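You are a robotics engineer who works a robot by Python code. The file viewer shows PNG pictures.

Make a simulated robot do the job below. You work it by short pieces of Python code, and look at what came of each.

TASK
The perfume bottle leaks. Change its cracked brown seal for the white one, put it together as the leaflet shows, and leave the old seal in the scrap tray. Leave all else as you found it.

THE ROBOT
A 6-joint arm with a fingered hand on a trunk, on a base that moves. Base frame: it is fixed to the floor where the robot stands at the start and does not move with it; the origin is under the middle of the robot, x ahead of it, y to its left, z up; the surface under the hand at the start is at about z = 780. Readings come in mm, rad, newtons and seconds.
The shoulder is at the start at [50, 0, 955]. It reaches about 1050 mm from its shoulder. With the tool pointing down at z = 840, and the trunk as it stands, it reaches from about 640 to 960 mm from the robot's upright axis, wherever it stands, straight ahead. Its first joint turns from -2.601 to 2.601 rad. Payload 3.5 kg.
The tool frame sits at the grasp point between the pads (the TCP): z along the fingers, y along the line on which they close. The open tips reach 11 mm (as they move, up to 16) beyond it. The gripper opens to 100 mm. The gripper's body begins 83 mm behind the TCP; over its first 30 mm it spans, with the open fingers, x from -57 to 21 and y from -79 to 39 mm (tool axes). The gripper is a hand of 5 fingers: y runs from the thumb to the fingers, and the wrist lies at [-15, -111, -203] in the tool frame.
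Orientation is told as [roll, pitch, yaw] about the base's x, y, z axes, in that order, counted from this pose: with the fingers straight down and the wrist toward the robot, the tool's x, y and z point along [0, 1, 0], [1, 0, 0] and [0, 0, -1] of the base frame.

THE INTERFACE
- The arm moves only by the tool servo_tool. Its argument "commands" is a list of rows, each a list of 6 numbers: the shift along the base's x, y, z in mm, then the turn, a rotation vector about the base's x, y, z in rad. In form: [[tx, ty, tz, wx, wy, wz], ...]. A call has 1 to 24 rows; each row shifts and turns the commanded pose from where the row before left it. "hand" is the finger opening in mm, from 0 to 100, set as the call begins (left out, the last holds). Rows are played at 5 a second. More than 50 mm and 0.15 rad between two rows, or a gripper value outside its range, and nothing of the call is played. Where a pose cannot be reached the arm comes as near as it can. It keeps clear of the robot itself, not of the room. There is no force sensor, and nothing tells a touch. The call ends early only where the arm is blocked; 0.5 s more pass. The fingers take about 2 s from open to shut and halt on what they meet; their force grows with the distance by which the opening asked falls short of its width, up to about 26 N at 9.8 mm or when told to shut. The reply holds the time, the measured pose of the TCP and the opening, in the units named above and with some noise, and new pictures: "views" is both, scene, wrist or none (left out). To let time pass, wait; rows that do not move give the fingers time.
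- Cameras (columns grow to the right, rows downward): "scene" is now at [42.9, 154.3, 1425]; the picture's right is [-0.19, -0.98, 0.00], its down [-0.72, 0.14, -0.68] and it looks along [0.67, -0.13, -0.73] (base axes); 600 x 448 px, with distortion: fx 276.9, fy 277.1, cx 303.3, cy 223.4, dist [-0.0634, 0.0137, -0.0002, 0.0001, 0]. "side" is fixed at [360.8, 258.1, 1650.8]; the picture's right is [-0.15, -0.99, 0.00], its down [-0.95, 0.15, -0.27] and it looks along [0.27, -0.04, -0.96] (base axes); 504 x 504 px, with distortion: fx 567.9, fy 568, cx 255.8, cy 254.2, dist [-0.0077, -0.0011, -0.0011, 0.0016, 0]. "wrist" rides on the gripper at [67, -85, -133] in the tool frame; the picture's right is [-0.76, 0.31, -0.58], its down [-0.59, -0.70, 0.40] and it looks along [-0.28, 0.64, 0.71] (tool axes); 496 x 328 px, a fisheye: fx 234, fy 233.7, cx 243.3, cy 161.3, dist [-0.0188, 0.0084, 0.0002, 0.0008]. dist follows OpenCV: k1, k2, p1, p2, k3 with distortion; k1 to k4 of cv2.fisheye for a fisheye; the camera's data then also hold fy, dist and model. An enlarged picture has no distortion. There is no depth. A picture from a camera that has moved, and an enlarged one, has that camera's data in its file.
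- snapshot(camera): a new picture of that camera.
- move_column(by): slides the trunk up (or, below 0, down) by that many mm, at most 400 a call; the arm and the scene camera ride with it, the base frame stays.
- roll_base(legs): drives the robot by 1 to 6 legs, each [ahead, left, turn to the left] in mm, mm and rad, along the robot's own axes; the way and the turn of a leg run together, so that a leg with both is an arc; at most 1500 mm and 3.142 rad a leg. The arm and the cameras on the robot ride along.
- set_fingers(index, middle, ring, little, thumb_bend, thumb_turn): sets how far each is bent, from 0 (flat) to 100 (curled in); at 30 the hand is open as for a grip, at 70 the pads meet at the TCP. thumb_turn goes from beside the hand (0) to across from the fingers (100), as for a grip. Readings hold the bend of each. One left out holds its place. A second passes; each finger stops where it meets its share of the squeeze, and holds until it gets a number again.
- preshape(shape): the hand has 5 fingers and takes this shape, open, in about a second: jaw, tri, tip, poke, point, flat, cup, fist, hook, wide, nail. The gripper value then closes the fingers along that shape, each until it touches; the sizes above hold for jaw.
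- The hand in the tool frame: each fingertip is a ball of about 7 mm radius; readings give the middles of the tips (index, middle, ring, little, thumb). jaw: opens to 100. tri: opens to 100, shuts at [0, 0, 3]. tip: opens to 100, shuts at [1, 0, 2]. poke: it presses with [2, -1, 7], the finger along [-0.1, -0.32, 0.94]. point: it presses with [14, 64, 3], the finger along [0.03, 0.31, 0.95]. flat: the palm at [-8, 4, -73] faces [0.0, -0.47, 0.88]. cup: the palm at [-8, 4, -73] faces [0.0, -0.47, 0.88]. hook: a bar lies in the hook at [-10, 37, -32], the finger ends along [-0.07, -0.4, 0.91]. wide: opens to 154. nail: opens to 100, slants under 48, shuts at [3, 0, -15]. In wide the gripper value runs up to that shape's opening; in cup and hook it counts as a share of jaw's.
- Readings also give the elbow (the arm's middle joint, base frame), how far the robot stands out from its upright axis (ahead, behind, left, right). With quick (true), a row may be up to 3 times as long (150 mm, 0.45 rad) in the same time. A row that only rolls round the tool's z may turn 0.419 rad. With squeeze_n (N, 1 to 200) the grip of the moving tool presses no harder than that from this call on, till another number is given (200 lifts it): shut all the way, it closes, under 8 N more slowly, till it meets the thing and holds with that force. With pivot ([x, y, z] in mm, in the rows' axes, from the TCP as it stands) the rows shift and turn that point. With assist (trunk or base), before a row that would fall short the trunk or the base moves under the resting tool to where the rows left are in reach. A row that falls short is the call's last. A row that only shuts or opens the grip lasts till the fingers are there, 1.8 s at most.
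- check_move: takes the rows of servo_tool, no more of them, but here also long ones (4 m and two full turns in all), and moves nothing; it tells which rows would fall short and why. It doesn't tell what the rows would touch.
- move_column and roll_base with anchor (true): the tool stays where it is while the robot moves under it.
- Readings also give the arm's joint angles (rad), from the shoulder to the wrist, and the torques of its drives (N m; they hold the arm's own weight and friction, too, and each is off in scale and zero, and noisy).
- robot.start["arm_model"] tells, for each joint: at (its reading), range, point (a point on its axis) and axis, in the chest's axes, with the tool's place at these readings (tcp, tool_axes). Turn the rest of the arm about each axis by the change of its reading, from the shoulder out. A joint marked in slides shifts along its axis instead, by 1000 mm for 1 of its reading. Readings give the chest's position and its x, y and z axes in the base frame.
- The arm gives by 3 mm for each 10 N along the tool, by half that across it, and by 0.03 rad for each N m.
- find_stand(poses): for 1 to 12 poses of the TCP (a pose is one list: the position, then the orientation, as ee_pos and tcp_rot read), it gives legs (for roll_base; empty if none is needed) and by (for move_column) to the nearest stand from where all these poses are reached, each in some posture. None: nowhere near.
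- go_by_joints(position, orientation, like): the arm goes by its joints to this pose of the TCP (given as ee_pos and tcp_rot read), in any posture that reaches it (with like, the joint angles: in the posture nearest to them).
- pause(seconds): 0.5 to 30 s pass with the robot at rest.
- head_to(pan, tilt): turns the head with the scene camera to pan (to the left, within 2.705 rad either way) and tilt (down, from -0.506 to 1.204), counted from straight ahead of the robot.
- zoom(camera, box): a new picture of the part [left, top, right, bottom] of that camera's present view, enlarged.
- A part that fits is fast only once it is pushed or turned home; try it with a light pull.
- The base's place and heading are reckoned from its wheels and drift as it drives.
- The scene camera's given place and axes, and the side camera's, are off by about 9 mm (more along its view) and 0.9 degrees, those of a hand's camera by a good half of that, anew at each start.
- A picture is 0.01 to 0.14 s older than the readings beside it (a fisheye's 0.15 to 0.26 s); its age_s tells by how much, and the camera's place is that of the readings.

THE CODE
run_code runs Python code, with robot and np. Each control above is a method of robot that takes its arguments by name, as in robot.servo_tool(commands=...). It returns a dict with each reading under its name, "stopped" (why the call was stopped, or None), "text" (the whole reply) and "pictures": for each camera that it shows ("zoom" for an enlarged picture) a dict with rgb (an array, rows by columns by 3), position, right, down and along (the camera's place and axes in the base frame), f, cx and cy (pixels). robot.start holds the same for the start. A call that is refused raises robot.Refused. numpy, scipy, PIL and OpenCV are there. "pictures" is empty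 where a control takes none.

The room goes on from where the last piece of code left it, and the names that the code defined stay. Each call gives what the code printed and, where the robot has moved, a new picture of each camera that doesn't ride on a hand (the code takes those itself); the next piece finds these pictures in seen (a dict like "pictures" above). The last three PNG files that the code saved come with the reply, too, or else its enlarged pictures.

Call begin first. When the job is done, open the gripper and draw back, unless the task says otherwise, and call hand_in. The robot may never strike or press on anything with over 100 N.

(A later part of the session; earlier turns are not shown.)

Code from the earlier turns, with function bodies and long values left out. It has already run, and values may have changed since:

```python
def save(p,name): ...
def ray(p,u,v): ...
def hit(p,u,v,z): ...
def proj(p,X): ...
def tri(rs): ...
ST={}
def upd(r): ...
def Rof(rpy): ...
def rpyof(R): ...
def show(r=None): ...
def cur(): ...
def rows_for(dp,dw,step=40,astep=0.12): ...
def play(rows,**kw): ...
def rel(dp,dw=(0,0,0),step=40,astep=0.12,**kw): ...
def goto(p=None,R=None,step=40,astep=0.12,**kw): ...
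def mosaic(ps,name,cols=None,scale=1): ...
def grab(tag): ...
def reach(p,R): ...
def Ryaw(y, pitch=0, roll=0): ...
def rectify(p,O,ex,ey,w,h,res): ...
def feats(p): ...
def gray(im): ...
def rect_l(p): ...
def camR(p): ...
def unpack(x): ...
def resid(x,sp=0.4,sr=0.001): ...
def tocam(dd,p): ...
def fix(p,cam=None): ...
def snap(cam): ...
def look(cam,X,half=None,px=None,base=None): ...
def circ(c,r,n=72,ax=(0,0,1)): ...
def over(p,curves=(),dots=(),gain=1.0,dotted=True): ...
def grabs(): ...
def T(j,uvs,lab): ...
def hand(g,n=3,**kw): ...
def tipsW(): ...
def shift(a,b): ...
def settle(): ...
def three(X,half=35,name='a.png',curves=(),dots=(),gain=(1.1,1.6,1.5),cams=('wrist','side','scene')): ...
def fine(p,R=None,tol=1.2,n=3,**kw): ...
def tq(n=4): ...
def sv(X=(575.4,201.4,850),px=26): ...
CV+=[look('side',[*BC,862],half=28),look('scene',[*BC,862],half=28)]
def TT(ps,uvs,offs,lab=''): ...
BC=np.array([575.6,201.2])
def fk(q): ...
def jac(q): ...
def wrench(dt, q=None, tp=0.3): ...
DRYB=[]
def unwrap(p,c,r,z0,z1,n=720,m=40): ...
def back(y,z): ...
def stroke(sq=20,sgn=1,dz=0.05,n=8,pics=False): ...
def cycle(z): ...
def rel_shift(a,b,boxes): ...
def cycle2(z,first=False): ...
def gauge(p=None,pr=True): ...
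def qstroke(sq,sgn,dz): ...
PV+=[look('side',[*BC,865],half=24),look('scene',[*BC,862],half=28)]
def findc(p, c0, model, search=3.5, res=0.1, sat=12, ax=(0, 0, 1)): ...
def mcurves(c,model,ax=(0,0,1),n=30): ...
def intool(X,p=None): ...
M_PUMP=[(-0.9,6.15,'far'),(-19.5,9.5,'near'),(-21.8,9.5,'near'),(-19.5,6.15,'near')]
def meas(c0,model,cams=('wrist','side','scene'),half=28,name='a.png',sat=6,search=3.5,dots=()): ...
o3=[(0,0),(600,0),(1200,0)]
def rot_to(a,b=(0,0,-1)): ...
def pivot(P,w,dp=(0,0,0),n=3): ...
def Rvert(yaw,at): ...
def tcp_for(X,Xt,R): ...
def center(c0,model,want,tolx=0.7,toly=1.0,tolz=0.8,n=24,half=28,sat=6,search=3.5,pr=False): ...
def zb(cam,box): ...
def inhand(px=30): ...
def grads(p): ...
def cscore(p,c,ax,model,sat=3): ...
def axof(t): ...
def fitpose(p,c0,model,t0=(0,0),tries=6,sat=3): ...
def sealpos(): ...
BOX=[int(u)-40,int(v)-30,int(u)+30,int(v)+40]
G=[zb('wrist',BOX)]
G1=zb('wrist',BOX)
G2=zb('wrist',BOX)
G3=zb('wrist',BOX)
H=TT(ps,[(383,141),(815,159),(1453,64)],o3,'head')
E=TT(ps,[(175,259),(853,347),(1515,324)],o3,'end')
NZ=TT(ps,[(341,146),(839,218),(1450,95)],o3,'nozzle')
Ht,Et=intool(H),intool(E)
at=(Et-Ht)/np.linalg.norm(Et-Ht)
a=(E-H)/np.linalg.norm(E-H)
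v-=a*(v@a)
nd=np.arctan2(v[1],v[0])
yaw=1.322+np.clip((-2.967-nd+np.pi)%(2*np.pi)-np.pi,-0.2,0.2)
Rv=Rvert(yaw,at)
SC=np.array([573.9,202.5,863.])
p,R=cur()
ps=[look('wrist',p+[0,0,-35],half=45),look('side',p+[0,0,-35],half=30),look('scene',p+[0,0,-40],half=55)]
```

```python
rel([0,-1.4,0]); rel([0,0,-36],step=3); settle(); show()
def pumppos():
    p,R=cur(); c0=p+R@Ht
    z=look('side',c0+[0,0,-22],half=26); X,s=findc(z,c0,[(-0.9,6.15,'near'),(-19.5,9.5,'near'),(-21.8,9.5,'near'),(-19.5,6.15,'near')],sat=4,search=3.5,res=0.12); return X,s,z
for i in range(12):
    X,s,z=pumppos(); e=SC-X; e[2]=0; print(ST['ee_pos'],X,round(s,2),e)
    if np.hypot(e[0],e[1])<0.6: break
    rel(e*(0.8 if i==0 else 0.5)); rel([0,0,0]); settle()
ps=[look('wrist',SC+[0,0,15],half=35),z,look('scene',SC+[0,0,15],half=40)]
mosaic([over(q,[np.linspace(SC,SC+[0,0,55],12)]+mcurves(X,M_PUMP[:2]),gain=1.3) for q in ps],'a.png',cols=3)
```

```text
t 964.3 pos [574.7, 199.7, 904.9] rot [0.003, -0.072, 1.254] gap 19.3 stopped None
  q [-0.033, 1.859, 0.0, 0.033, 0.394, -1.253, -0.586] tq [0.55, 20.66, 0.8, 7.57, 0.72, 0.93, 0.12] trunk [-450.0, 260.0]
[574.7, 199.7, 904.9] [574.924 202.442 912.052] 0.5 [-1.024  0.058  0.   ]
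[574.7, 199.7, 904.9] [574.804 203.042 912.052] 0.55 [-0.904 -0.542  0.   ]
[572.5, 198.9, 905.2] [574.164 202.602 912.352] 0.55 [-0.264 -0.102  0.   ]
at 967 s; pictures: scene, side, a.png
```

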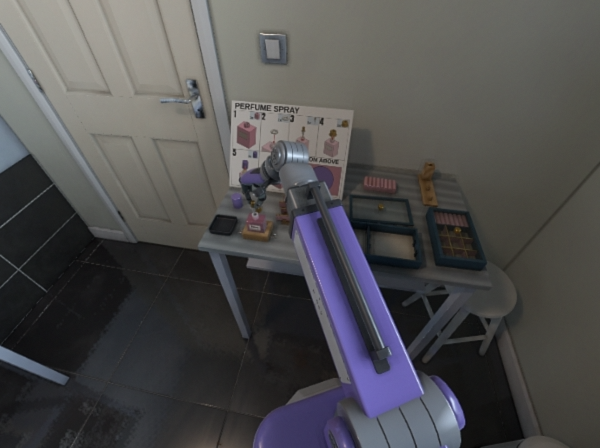

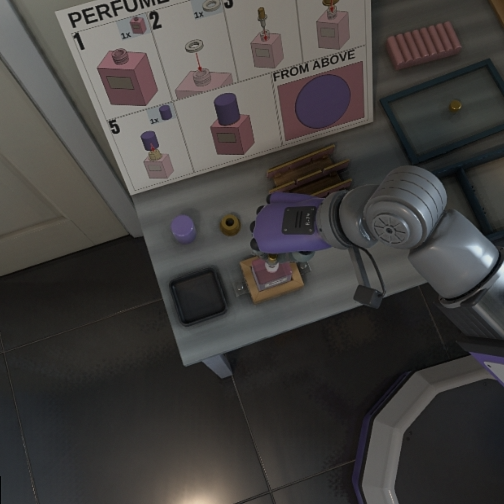

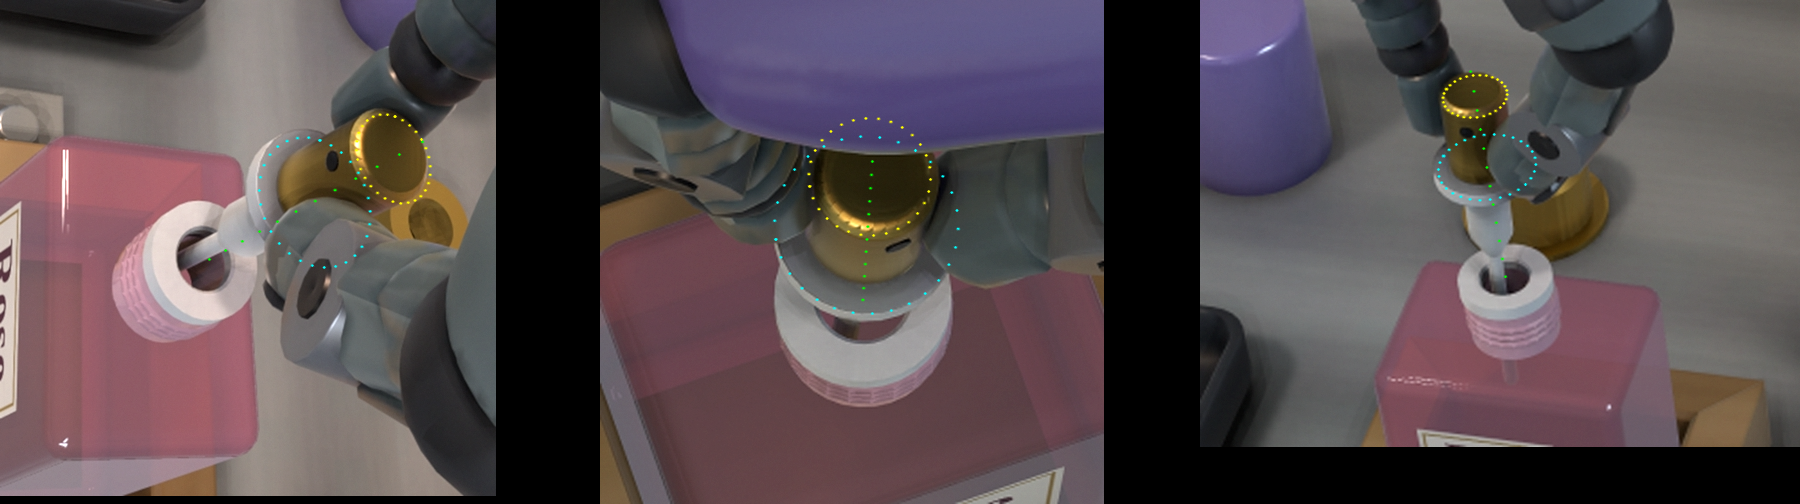

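```python
a=np.array([0,0.032,-1.]); a/=np.linalg.norm(a)
pivot(X,rot_to(a),[0,0,-2],n=2); settle()
def view3(name='a.png',top=45):
    ps=[look('wrist',SC+[0,0,10],half=30),look('side',SC+[0,0,8],half=24),look('scene',SC+[0,0,8],px=12)]
    return [over(q,[np.linspace(SC+[0,0,-55],SC+[0,0,top],21)],gain=1.3) for q in ps]
A=view3()
t1=tq(2); rel([0,0,-7],step=1.5); t=tq(2); print(ST['ee_pos'],wrench(t-t1)[:3])
B=view3()
mosaic(A+B,'a.png',cols=3)
```

```text
[573.4, 198.9, 895.6] [-0.553 -0.404 -0.068]
at 971 s; pictures: scene, side, a.png
```

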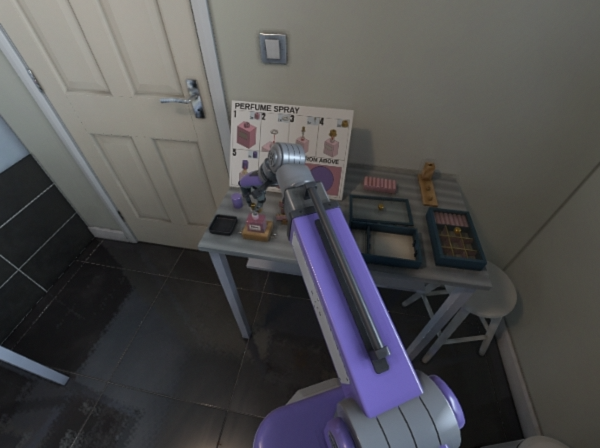

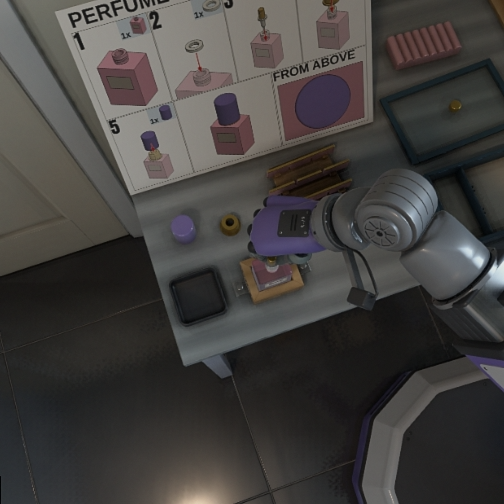

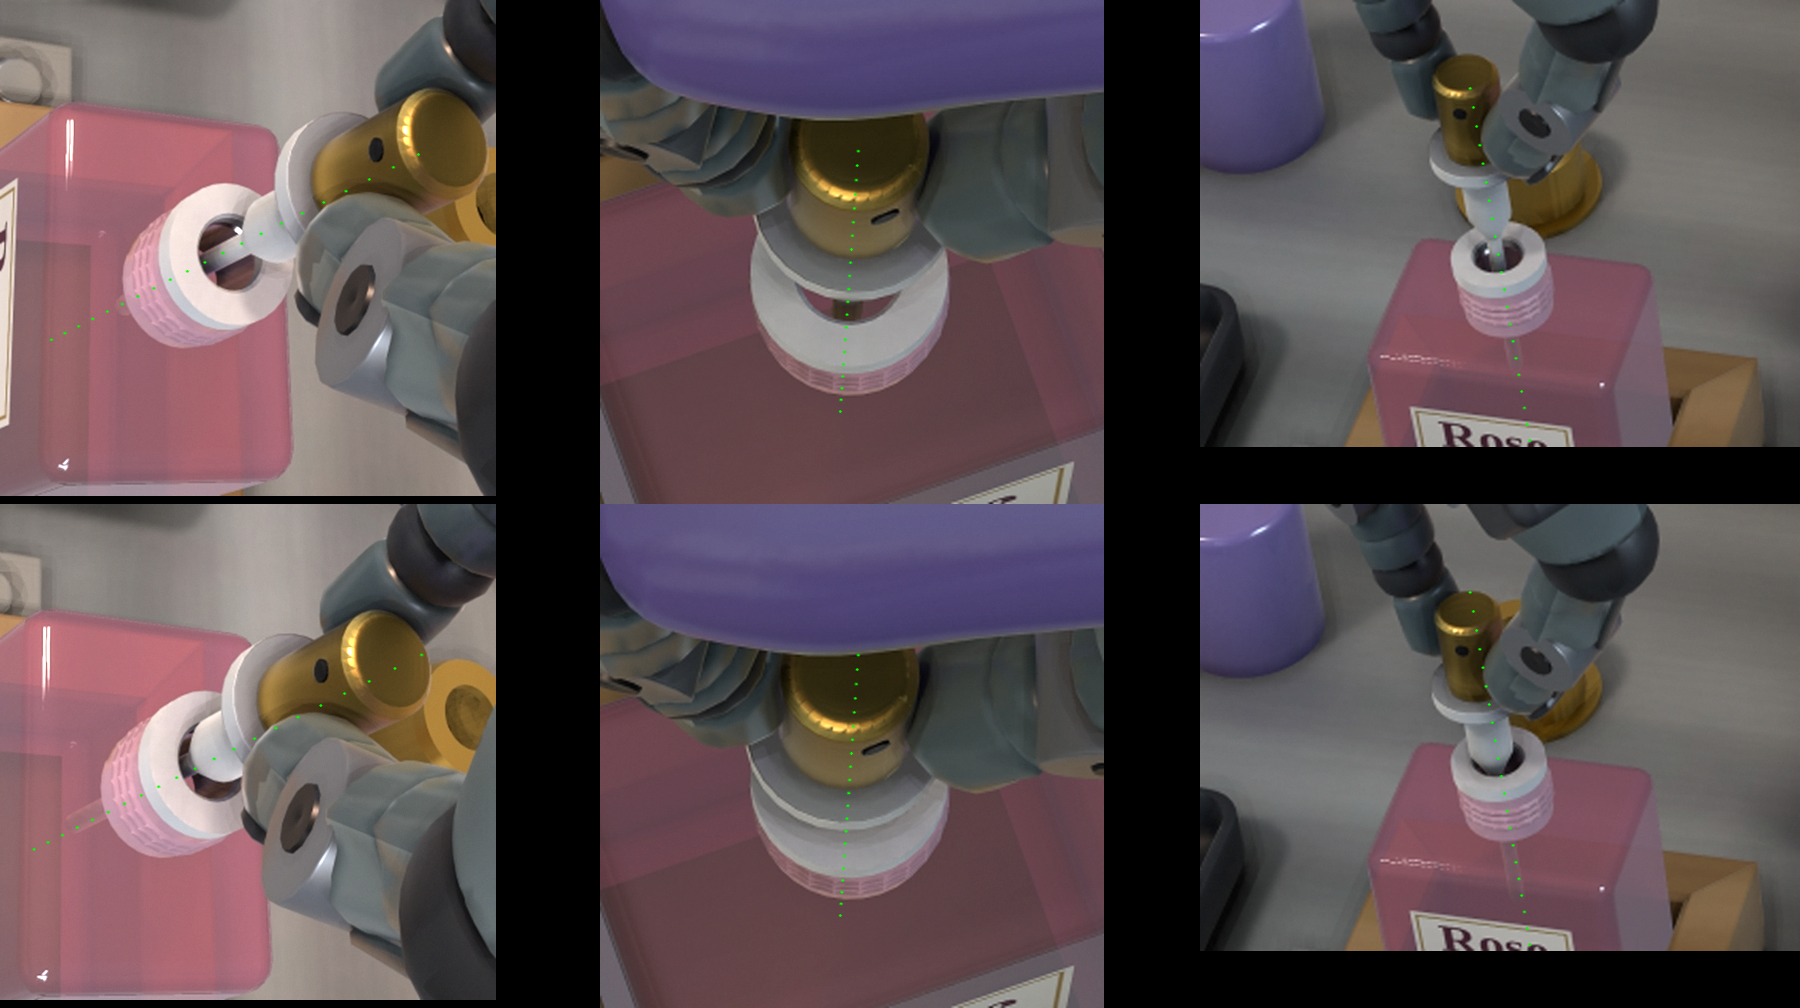

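```python
t1=tq(2); rel([0,-0.4,0])
for dz in (-4,-4,-4,-3,-1.5,-1,-1,-1):
    rel([0,0,dz],step=1.5); t=tq(2); w=wrench(t-t1); print(ST['ee_pos'],w[:3])
    if w[2]<-1.2: break
mosaic(view3(top=25),'a.png')
print(pumppos()[:2])
```

```text
[573.7, 198.8, 892.6] [ 0.305 -0.319 -0.299]
[572.7, 198.1, 888.4] [-0.238 -0.293  0.079]
[574.6, 198.3, 886.1] [-0.423 -0.495 -0.031]
[573.9, 198.0, 883.1] [-0.857 -0.704  0.001]
[573.0, 197.4, 879.4] [-0.796 -0.84  -0.123]
[572.1, 198.4, 880.2] [-0.758 -0.838  0.216]
[572.4, 198.4, 877.8] [-0.825 -0.775 -0.087]
[572.2, 198.0, 877.9] [-1.314 -0.56  -0.633]
(array([573.391, 202.189, 884.876]), 0.49569346384613117)
at 986 s; pictures: scene, side, a.png
```

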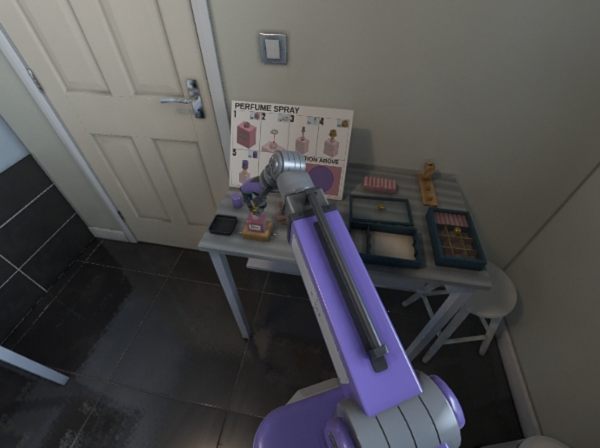

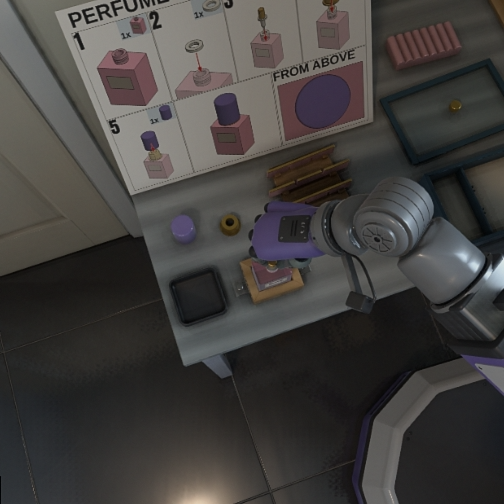

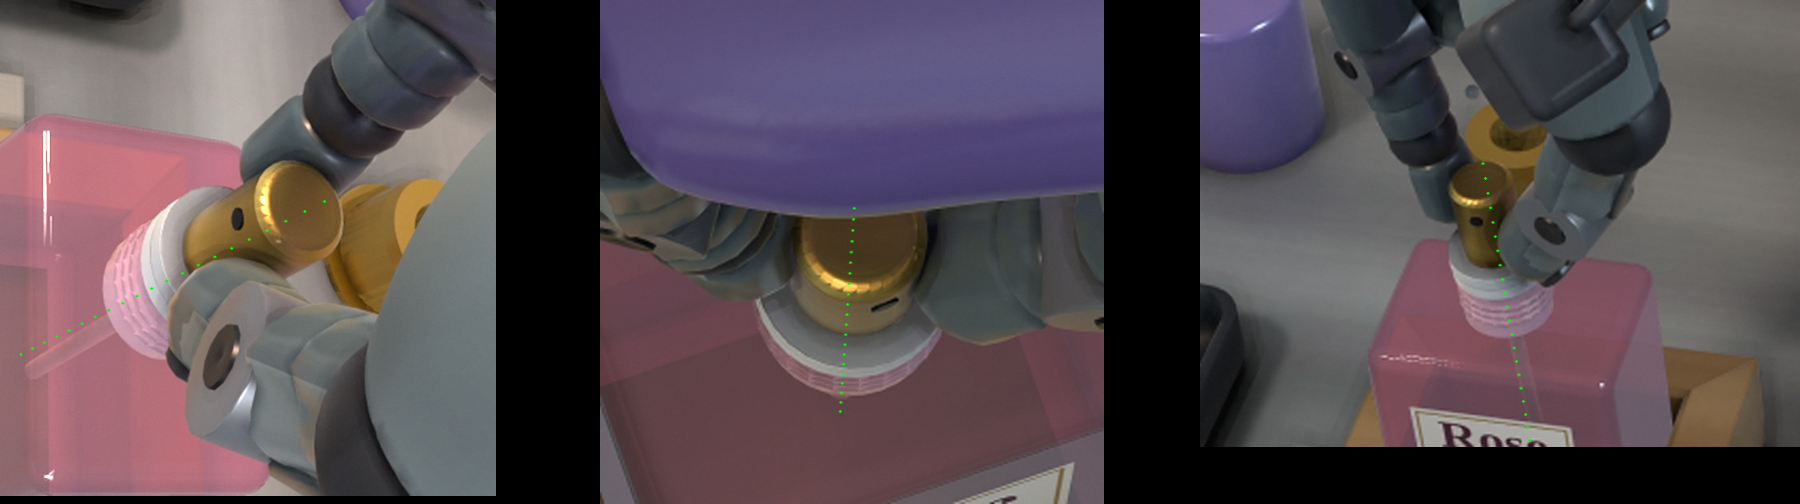

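```python
hand(26,7); settle(); rel([0,0,45],step=8)
goto([600,130,915],Ryaw(0.6)); settle(); w=look('wrist',[*BC,865],half=24)
goto([670,150,950],Ryaw(1.0)); upd(robot.preshape(shape='tri')); hand(46,7); settle()
Q=[w,look('side',[*BC,865],half=24),look('scene',[*BC,862],half=28)]
for q in Q: print(findc(q,[574,202,884.3],M_PUMP,sat=4))
mosaic([over(p,gain=1.3) for p in [PV[1],PV[3],PV[4]]+Q],'a.png',cols=3)
```

```text
(array([573.6, 201.5, 884.3]), 0.6827650909264623)
(array([574.5, 202. , 884.3]), 0.6043633699705271)
(array([574.7, 202.8, 884.3]), 0.578909637294358)
at 999 s; pictures: scene, side, a.png
```

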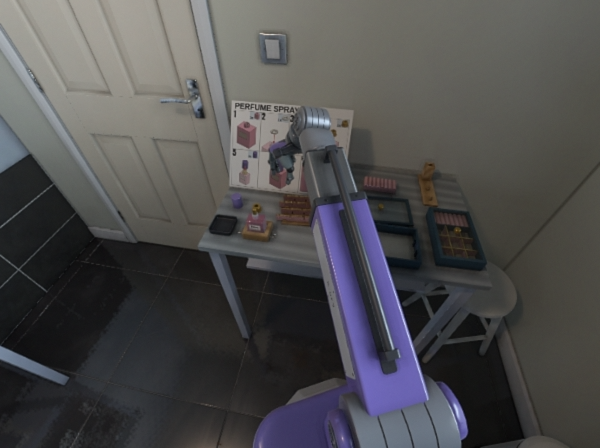

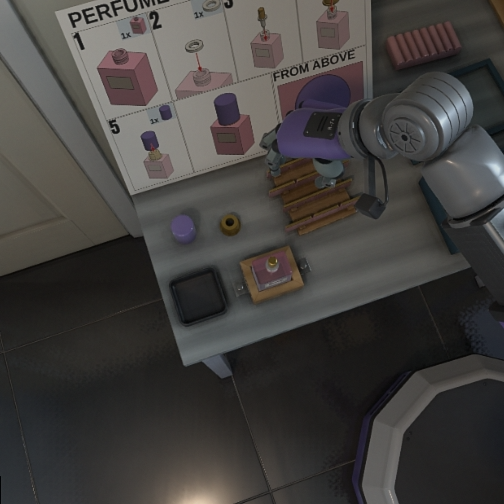

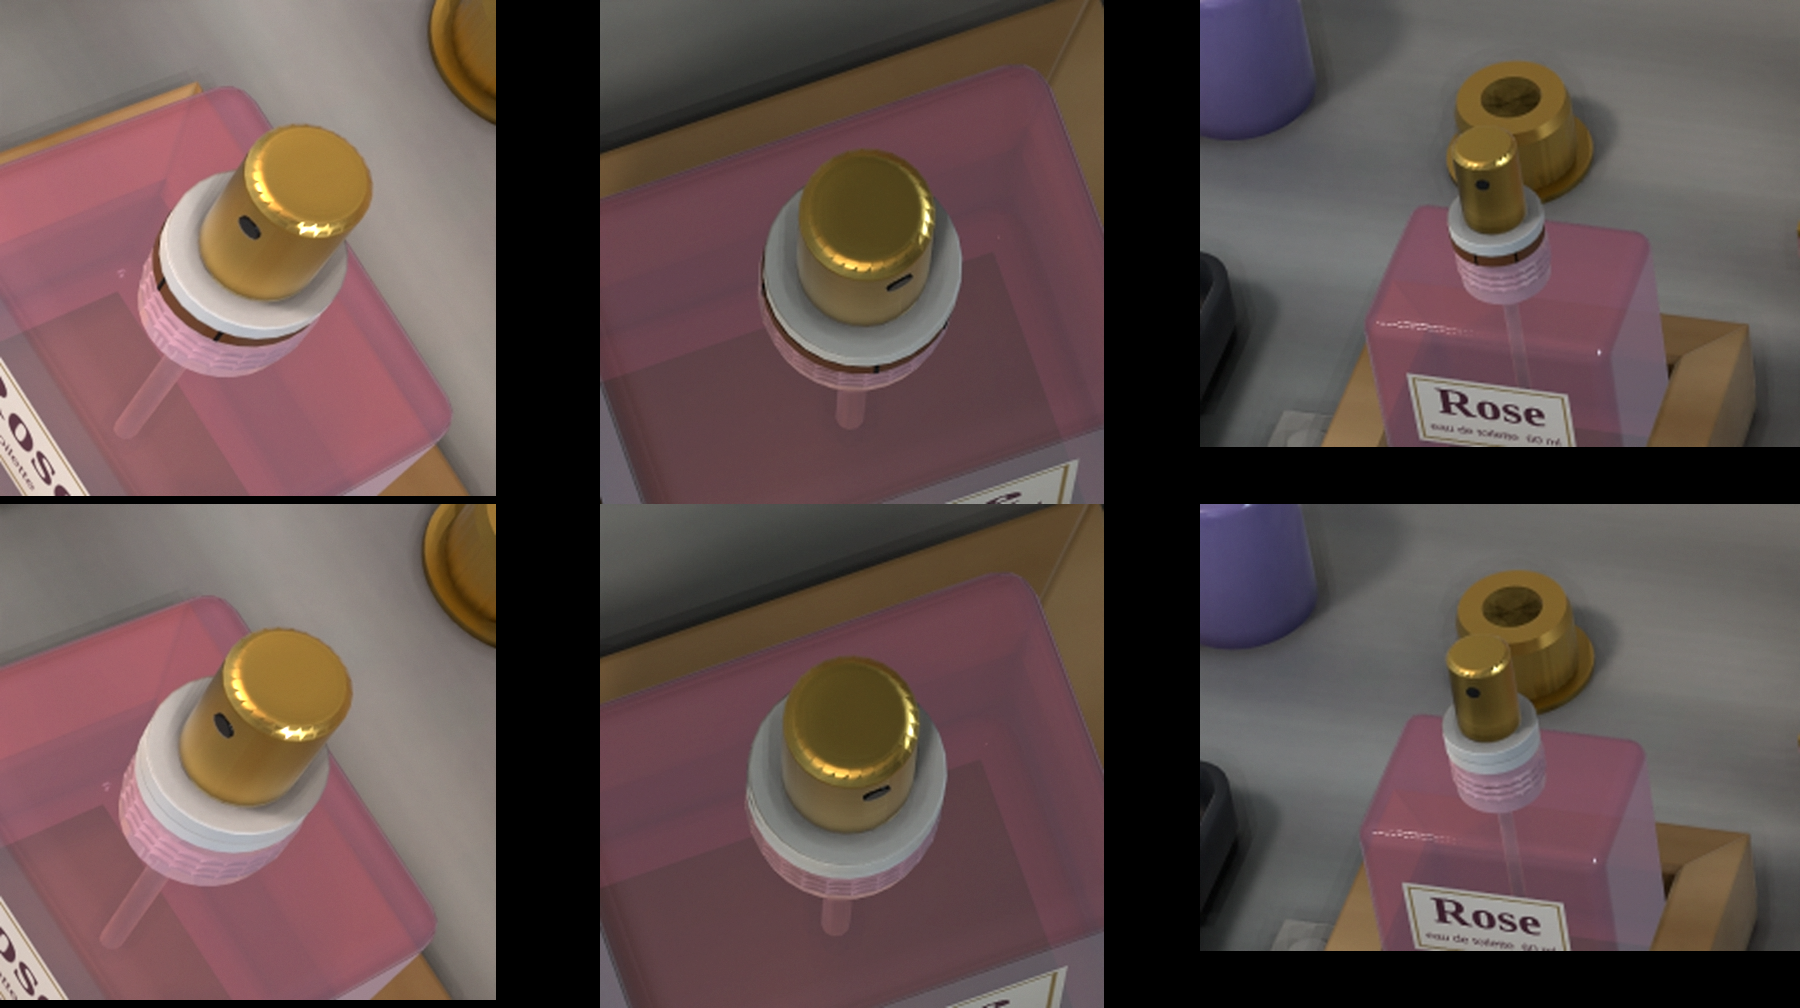

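```python
M_COL=[(0,11.9),(0,6.9),(-2.0,13.5,'near'),(-18.3,17,'near')]
CP=np.array([670.,251.,799.3])
o=meas(CP,M_COL,cams=('side','scene'),half=30,name='b.png',sat=3)
CP[:2]=o[0][:2]
Rc_=Ryaw(1.2)
goto([*CP[:2],925],Rc_); goto([*CP[:2],825],Rc_,step=20); settle(); goto([*CP[:2],794.5],Rc_,step=7); settle(); show()
ok=center(CP,M_COL,np.array([0,0,-4.8]),half=30,sat=3,tolx=0.8,toly=1.0,tolz=0.9)
if ok:
    hand(0,8,squeeze_n=12); settle(); print(ST['fingertips'],ST['finger_gap'])
o=meas(CP,M_COL,half=30,sat=3)
```

```text
side [669.2 252.4 799.3] 0.56 tool [ 55.045  84.454 148.64 ]
scene [668.6 252.2 799.3] 0.63 tool [ 55.441  83.961 148.636]
t 1005.2 pos [670.2, 253.0, 794.9] rot [-0.002, -0.005, 1.201] gap 46.9 stopped None
  q [-0.028, 1.644, 0.0, 0.129, 0.353, -1.089, -0.607] tq [0.61, 25.23, 0.76, 1.31, 0.68, 0.84, 0.11] trunk [-450.0, 260.0]
  3 [667.8, 252.0, 794.8] [667.5  252.95 799.3 ] 0.49 err [0.614 0.8   0.303]
[[9.2, 13.5, 3.6], [-8.6, 16.1, 4.3], [-23.5, -19.8, -53.5], [-31.6, -16.8, -61.3], [-0.1, -19.5, 3.5]] 19.0
wrist [668.3 252.2 799.3] 0.45 tool [-0.403  0.39  -4.497]
side [669.  251.7 799.3] 0.42 tool [-1.236  0.176 -4.497]
scene [669.6 252.1 799.3] 0.46 tool [-1.651  0.766 -4.493]
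at 1013 s; pictures: scene, side, b.png, a.png
```

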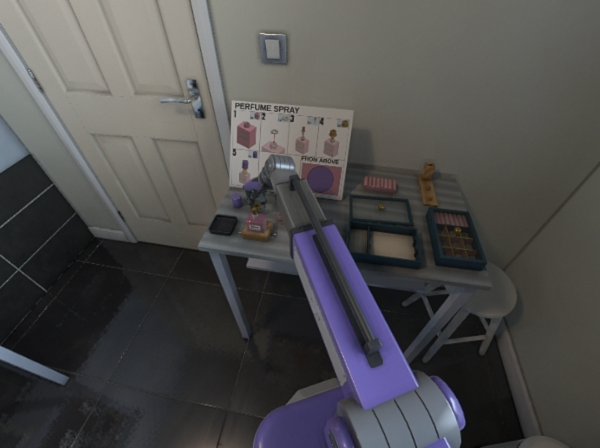

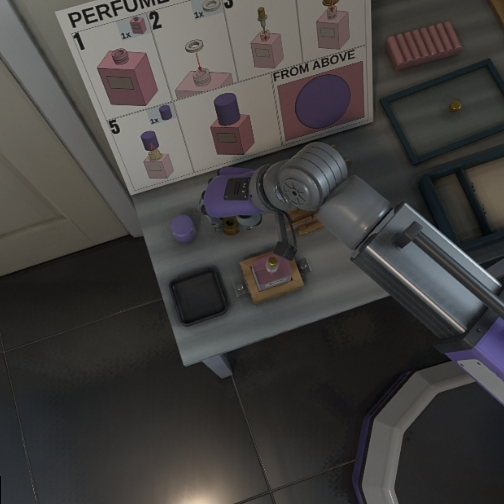

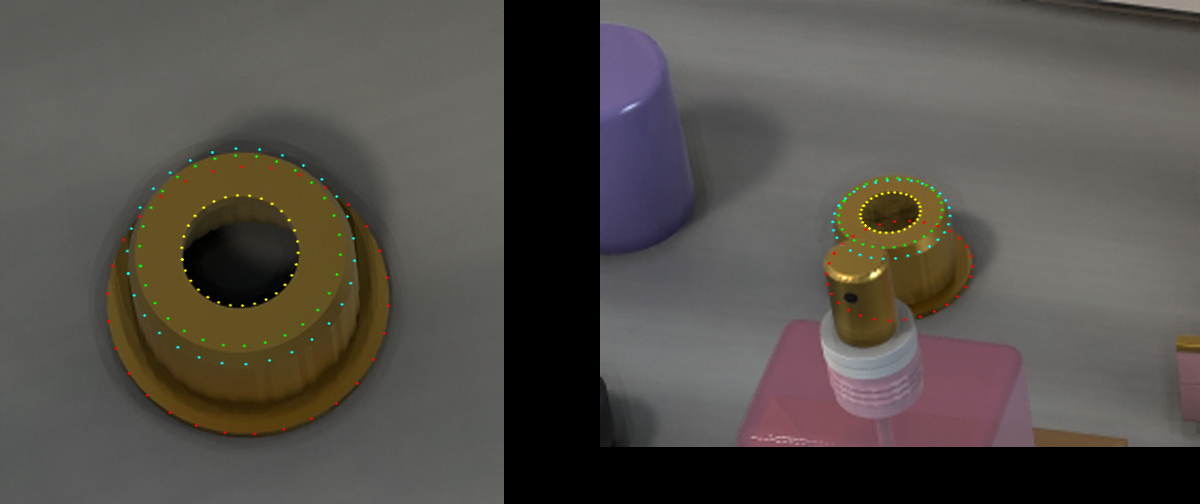

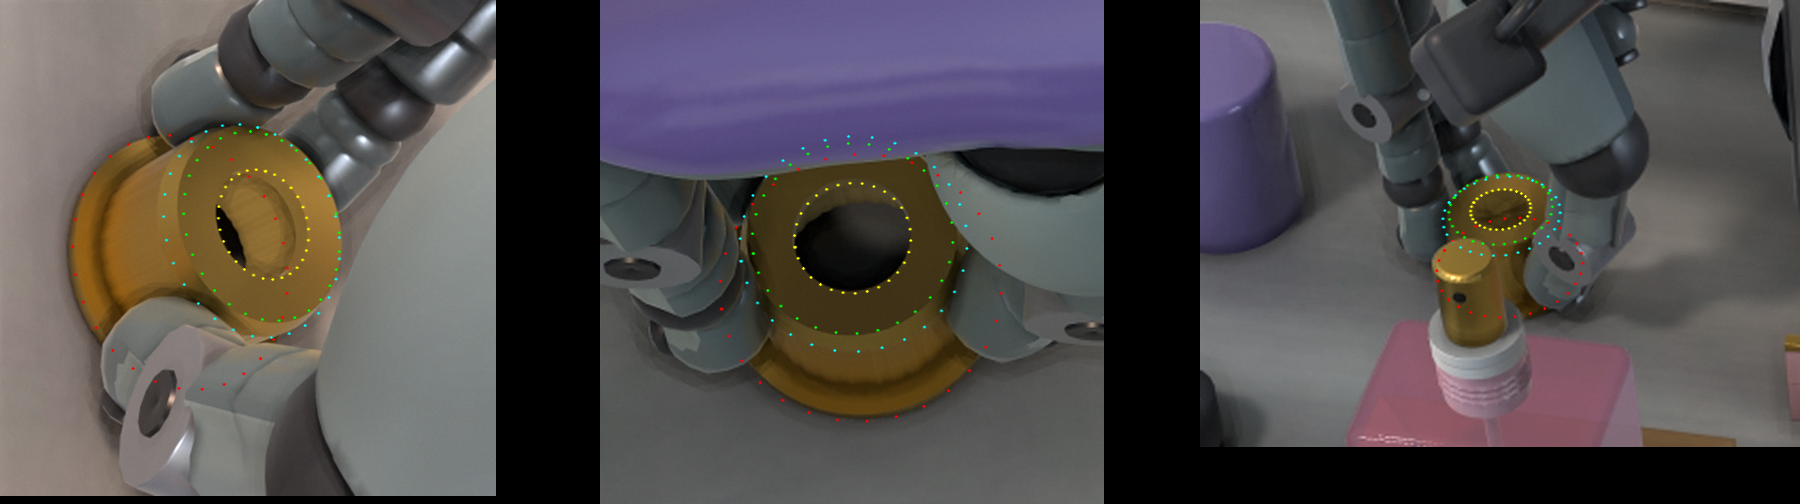

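```python
M_COL=[(0,12.4),(0,6.9),(-2.0,13.5,'near'),(-18.3,17,'near')]
rel([0,0,15],step=4); rel([0,0,115],step=20)
goto([574.2,202.2,922],Ryaw(1.5),step=18,astep=0.06); goto([574.2,202.2,908],step=7); settle(); show()
p,R=cur(); c0=p+R@[-0.5,0.4,-4.8]
ps=[look('wrist',c0+[0,0,-12],half=32),look('side',c0+[0,0,-12],half=28),look('scene',c0+[0,0,-15],px=11)]
out=[];res_=[]
for q in ps:
    c1,s=findc(q,c0,M_COL,sat=3); c,a,s=fitpose(q,c1,M_COL,tries=4); print(c,a,round(s,2)); res_.append((c,a)); out.append(over(q,mcurves(c,M_COL,a),gain=1.4))
mosaic(out,'a.png')
```

```text
t 1018.5 pos [575.2, 200.5, 910.1] rot [0.002, 0.003, 1.496] gap 20.4 stopped None
  q [-0.017, 1.862, 0.0, 0.07, 0.469, -1.417, -0.805] tq [0.56, 21.97, 0.81, 7.57, 0.88, 0.72, 0.12] trunk [-450.0, 260.0]
[576.298 200.668 914.898] [0.027 0.028 0.999] 0.55
[576.827 200.538 914.898] [0.031 0.018 0.999] 0.31
[575.527 200.141 914.898] [0.01  0.038 0.999] 0.59
at 1019 s; pictures: scene, side, a.png
```

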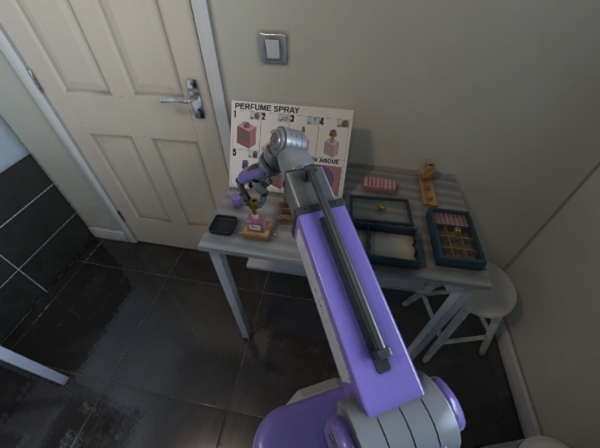

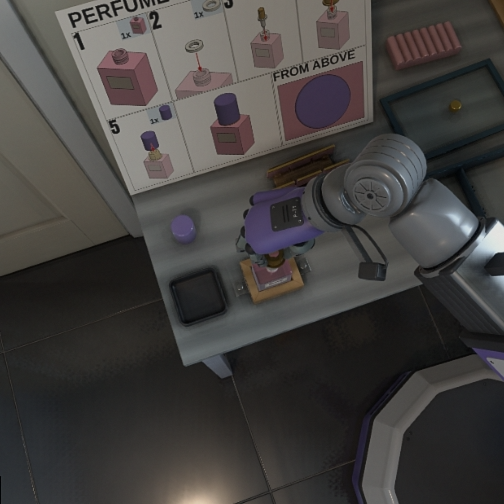

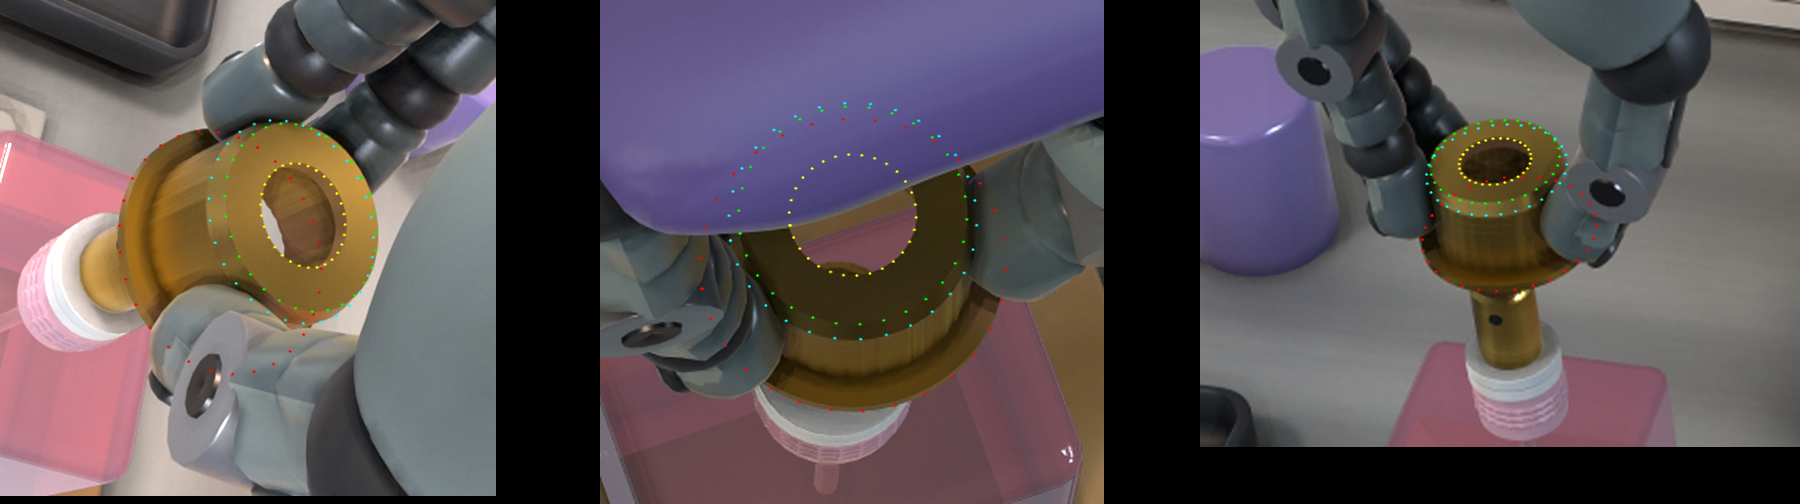

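```python
a=np.mean([r_[1] for r_ in res_],0); a/=np.linalg.norm(a); c=np.mean([r_[0] for r_ in res_],0); Ct=intool(c); print(a,Ct)
AX=np.array([574.3,202.2])
pivot(c,rot_to(a,(0,0,1)),[AX[0]-c[0],AX[1]-c[1],-3],n=3); settle()
def colpos():
    p,R=cur(); c0=p+R@Ct
    z=look('side',c0+[0,0,-10],half=26); X,s=findc(z,c0,[(0,12.4,'near'),(0,6.9,'near'),(-2.0,13.5,'near'),(-18.3,17,'near')],sat=2,search=3.5,res=0.12)
    return X,s,z
def colalign(tol=0.55,n=12):
    for i in range(n):
        X,s,z=colpos(); e=np.r_[AX-X[:2],0]; print(' ',ST['ee_pos'],X,round(s,2),e)
        if np.hypot(e[0],e[1])<tol: break
        rel(e*(0.8 if i==0 else 0.5)); rel([0,0,0]); settle()
    return X,z
colalign(1.2)
p,R=cur(); rel([0,0,890.5-(p+R@Ct)[2]],step=3); settle()
X,z=colalign()
ps=[look('wrist',X+[0,0,-14],half=32),z,look('scene',X+[0,0,-15],px=11)]
for q in (ps[0],ps[2]):
    c1,s=findc(q,X,M_COL,sat=3); print(fitpose(q,c1,M_COL,tries=3))
mosaic([over(q,mcurves(X,M_COL)+[circ([*AX,883.4],6.15,24)],gain=1.5) for q in ps],'a.png')
```

```text
[0.022 0.028 0.999] [-1.009  0.011 -4.8  ]
  [572.1, 202.6, 905.9] [574.545 202.614 910.716] 0.56 [-0.245 -0.414  0.   ]
  [571.7, 203.4, 886.9] [574.745 202.814 891.716] 0.54 [-0.445 -0.614  0.   ]
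  [571.7, 203.9, 886.1] [573.785 203.074 890.916] 0.53 [ 0.515 -0.874  0.   ]
  [572.4, 201.8, 887.2] [574.485 202.054 892.016] 0.52 [-0.185  0.146  0.   ]
(array([574.126, 201.738, 892.016]), array([-0.016, -0.001,  1.   ]), np.float64(0.5747238646111706))
(array([573.06 , 201.424, 892.016]), array([-0.025, -0.003,  1.   ]), np.float64(0.5732562871384155))
at 1025 s; pictures: scene, side, a.png
```

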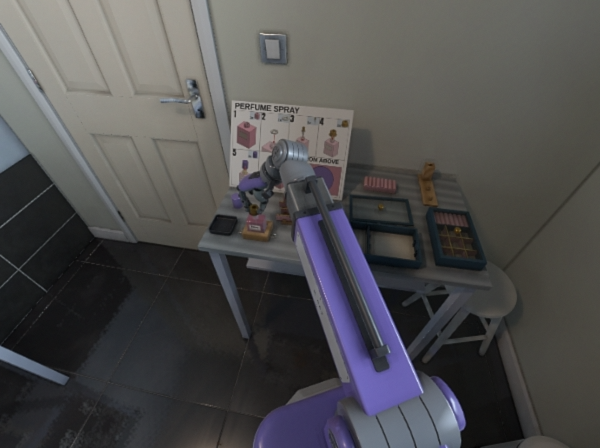

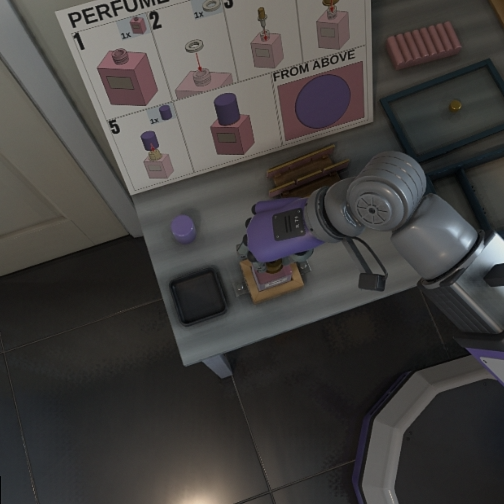

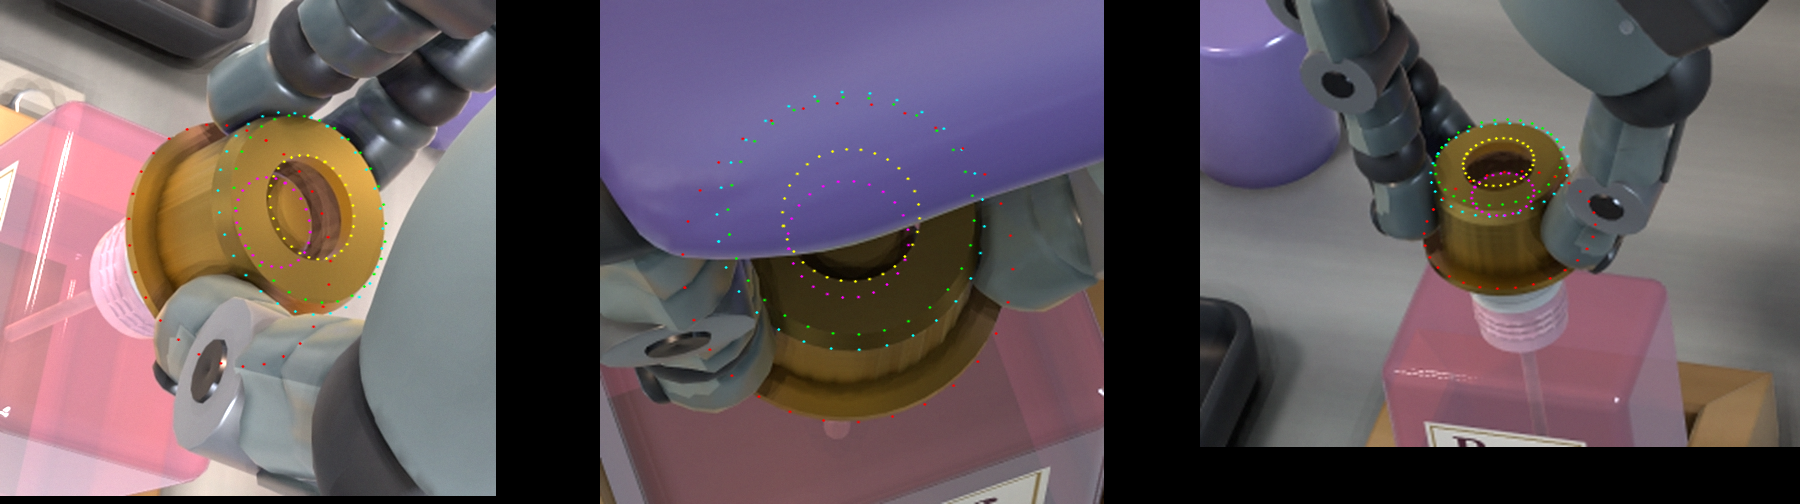

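```python
pivot(X+[0,0,-8],rot_to(axof([-0.016,0]),(0,0,1)),[0,0,-1],n=1); t1=tq(3); z0=cur()[0][2]
for i in range(11):
    rel([0,0,-1.8],step=1); t=tq(2); dzz=cur()[0][2]-z0
    w=wrench(t-t1-np.array([0,0,0,0.05,0,0,0])*dzz); print(ST['ee_pos'],w[:3])
    if w[2]<-2.0: break
g=gauge()
X,s,z=colpos(); print(X)
mosaic([over(q,gain=1.5) for q in (look('wrist',X+[0,0,-10],half=32),z,g)],'a.png')
```

```text
[573.2, 203.5, 884.5] [ 0.151  0.2   -0.326]
[572.1, 202.3, 882.9] [ 0.22   0.114 -0.351]
[572.8, 200.6, 879.9] [ 0.267  0.046 -0.011]
[571.7, 202.0, 878.0] [ 0.151  0.181 -0.189]
[572.5, 202.9, 876.3] [ 0.105  0.133 -0.277]
[572.9, 203.0, 875.9] [ 0.059  0.016 -0.058]
[572.9, 203.6, 872.6] [ 0.132  0.171 -0.261]
[571.6, 203.4, 870.5] [ 0.337  0.274 -0.414]
[571.9, 202.1, 869.7] [ 0.596 -0.319 -2.565]
gauge [(-3.06, 2.49, 0.45), (-7.6, -14.84, 0.95), (-3.16, 5.83, 0.97)] rise vs head 4.89, vs label 5.83
[574.651 201.979 874.503]
at 1042 s; pictures: scene, side, a.png
```

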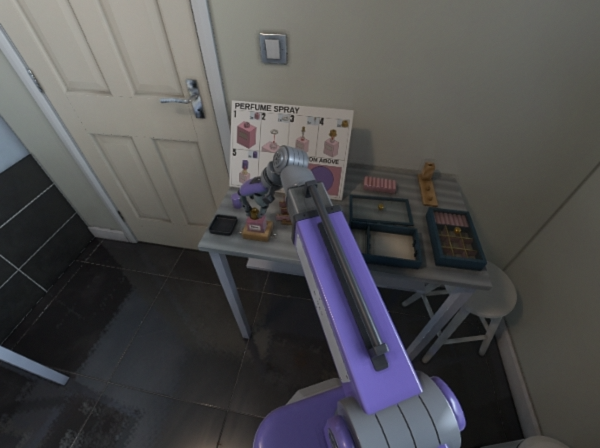

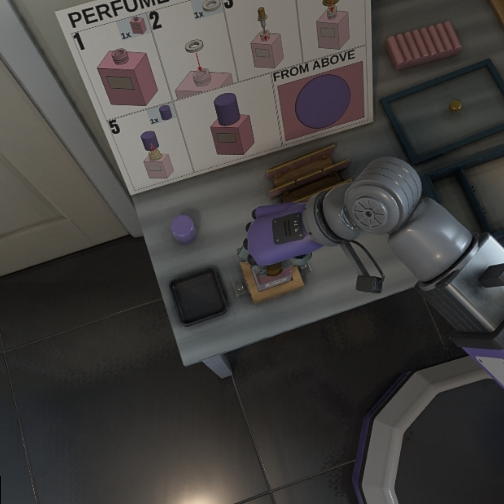

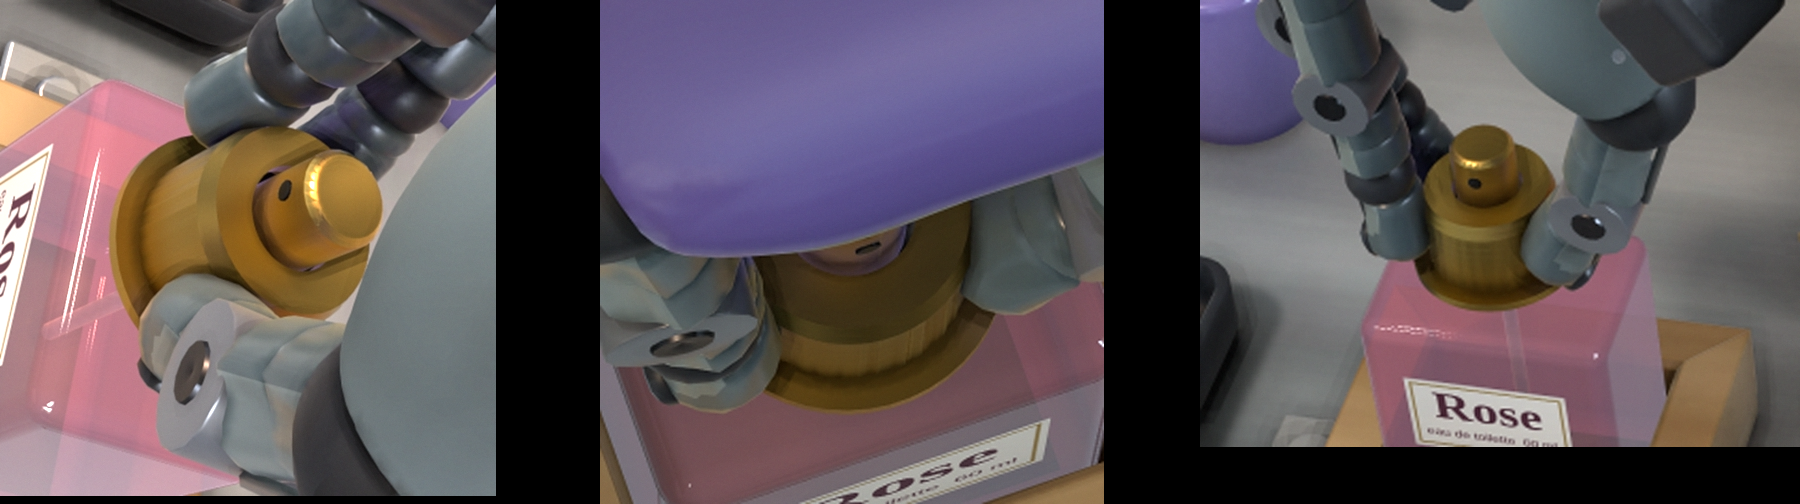

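```python
for i in range(8):
    p,R=cur(); pivot(p+R@Ct,np.array([0,0,-0.2]),[0,0,-0.08],n=3); t=tq(1); print(ST['ee_pos'],ST['tcp_rot'][2],ST['finger_gap'],(t-DRYB[i])[6],wrench(t-DRYB[i]))
a=look('wrist',[*AX,865],half=32)
hand(46,6); settle()
BC=np.array([574.6,202.0])
goto([*BC,868.5],Ryaw(1.5)); settle()
BCg=np.array([575.6,201.2])
def gauge(p=None,pr=True):
    p=p or look('scene',[*BCg,862],half=28)
    r=rel_shift(CV[4],p,[(255,120,320,165),(240,295,370,332),(205,370,375,440)])
    a,b=(r[0][1]-r[1][1])/3.545,(r[2][1]-r[1][1])/3.545
    if pr: print('gauge',[tuple(map(float,x)) for x in r],'rise vs head %.2f, vs label %.2f'%(a,b))
    p['rise']=b; p['bottle']=-r[2][1]/3.545; return p
g=gauge()
mosaic([over(q,gain=1.5) for q in (a,look('wrist',[*AX,865],half=32),g)],'a.png')
```

```text
[572.7, 203.8, 870.2] 1.297 16.8 0.10999999999999999 [-0.391  0.554  0.449  0.004  0.054 -0.064]
[572.0, 204.2, 870.2] 1.099 18.1 0.13 [-0.286  0.914 -0.218  0.023  0.119 -0.037]
[572.7, 204.2, 869.9] 0.894 17.9 0.12000000000000001 [-0.366  0.697 -0.118 -0.023 -0.063 -0.169]
[572.0, 203.8, 868.5] 0.695 17.9 0.03 [-0.228 -0.053  0.462 -0.048 -0.037 -0.079]
[571.8, 203.7, 868.2] 0.496 17.5 -0.009999999999999995 [-2.025 -1.031 -4.595 -0.089 -0.05  -0.154]
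[573.4, 203.8, 869.8] 0.295 17.6 0.010000000000000009 [-0.99  -0.305  0.2   -0.027 -0.12  -0.074]
[573.9, 203.7, 869.9] 0.094 18.1 -0.010000000000000009 [-0.722 -0.118  1.073 -0.083  0.002 -0.054]
[573.4, 202.8, 870.3] -0.102 16.6 0.03 [-0.507  0.167 -0.104 -0.142  0.035 -0.159]
gauge [(0.46, 1.68, 0.72), (-2.21, -14.54, 0.98), (-0.39, 4.4, 0.96)] rise vs head 4.58, vs label 5.34
at 1061 s; pictures: scene, side, a.png
```

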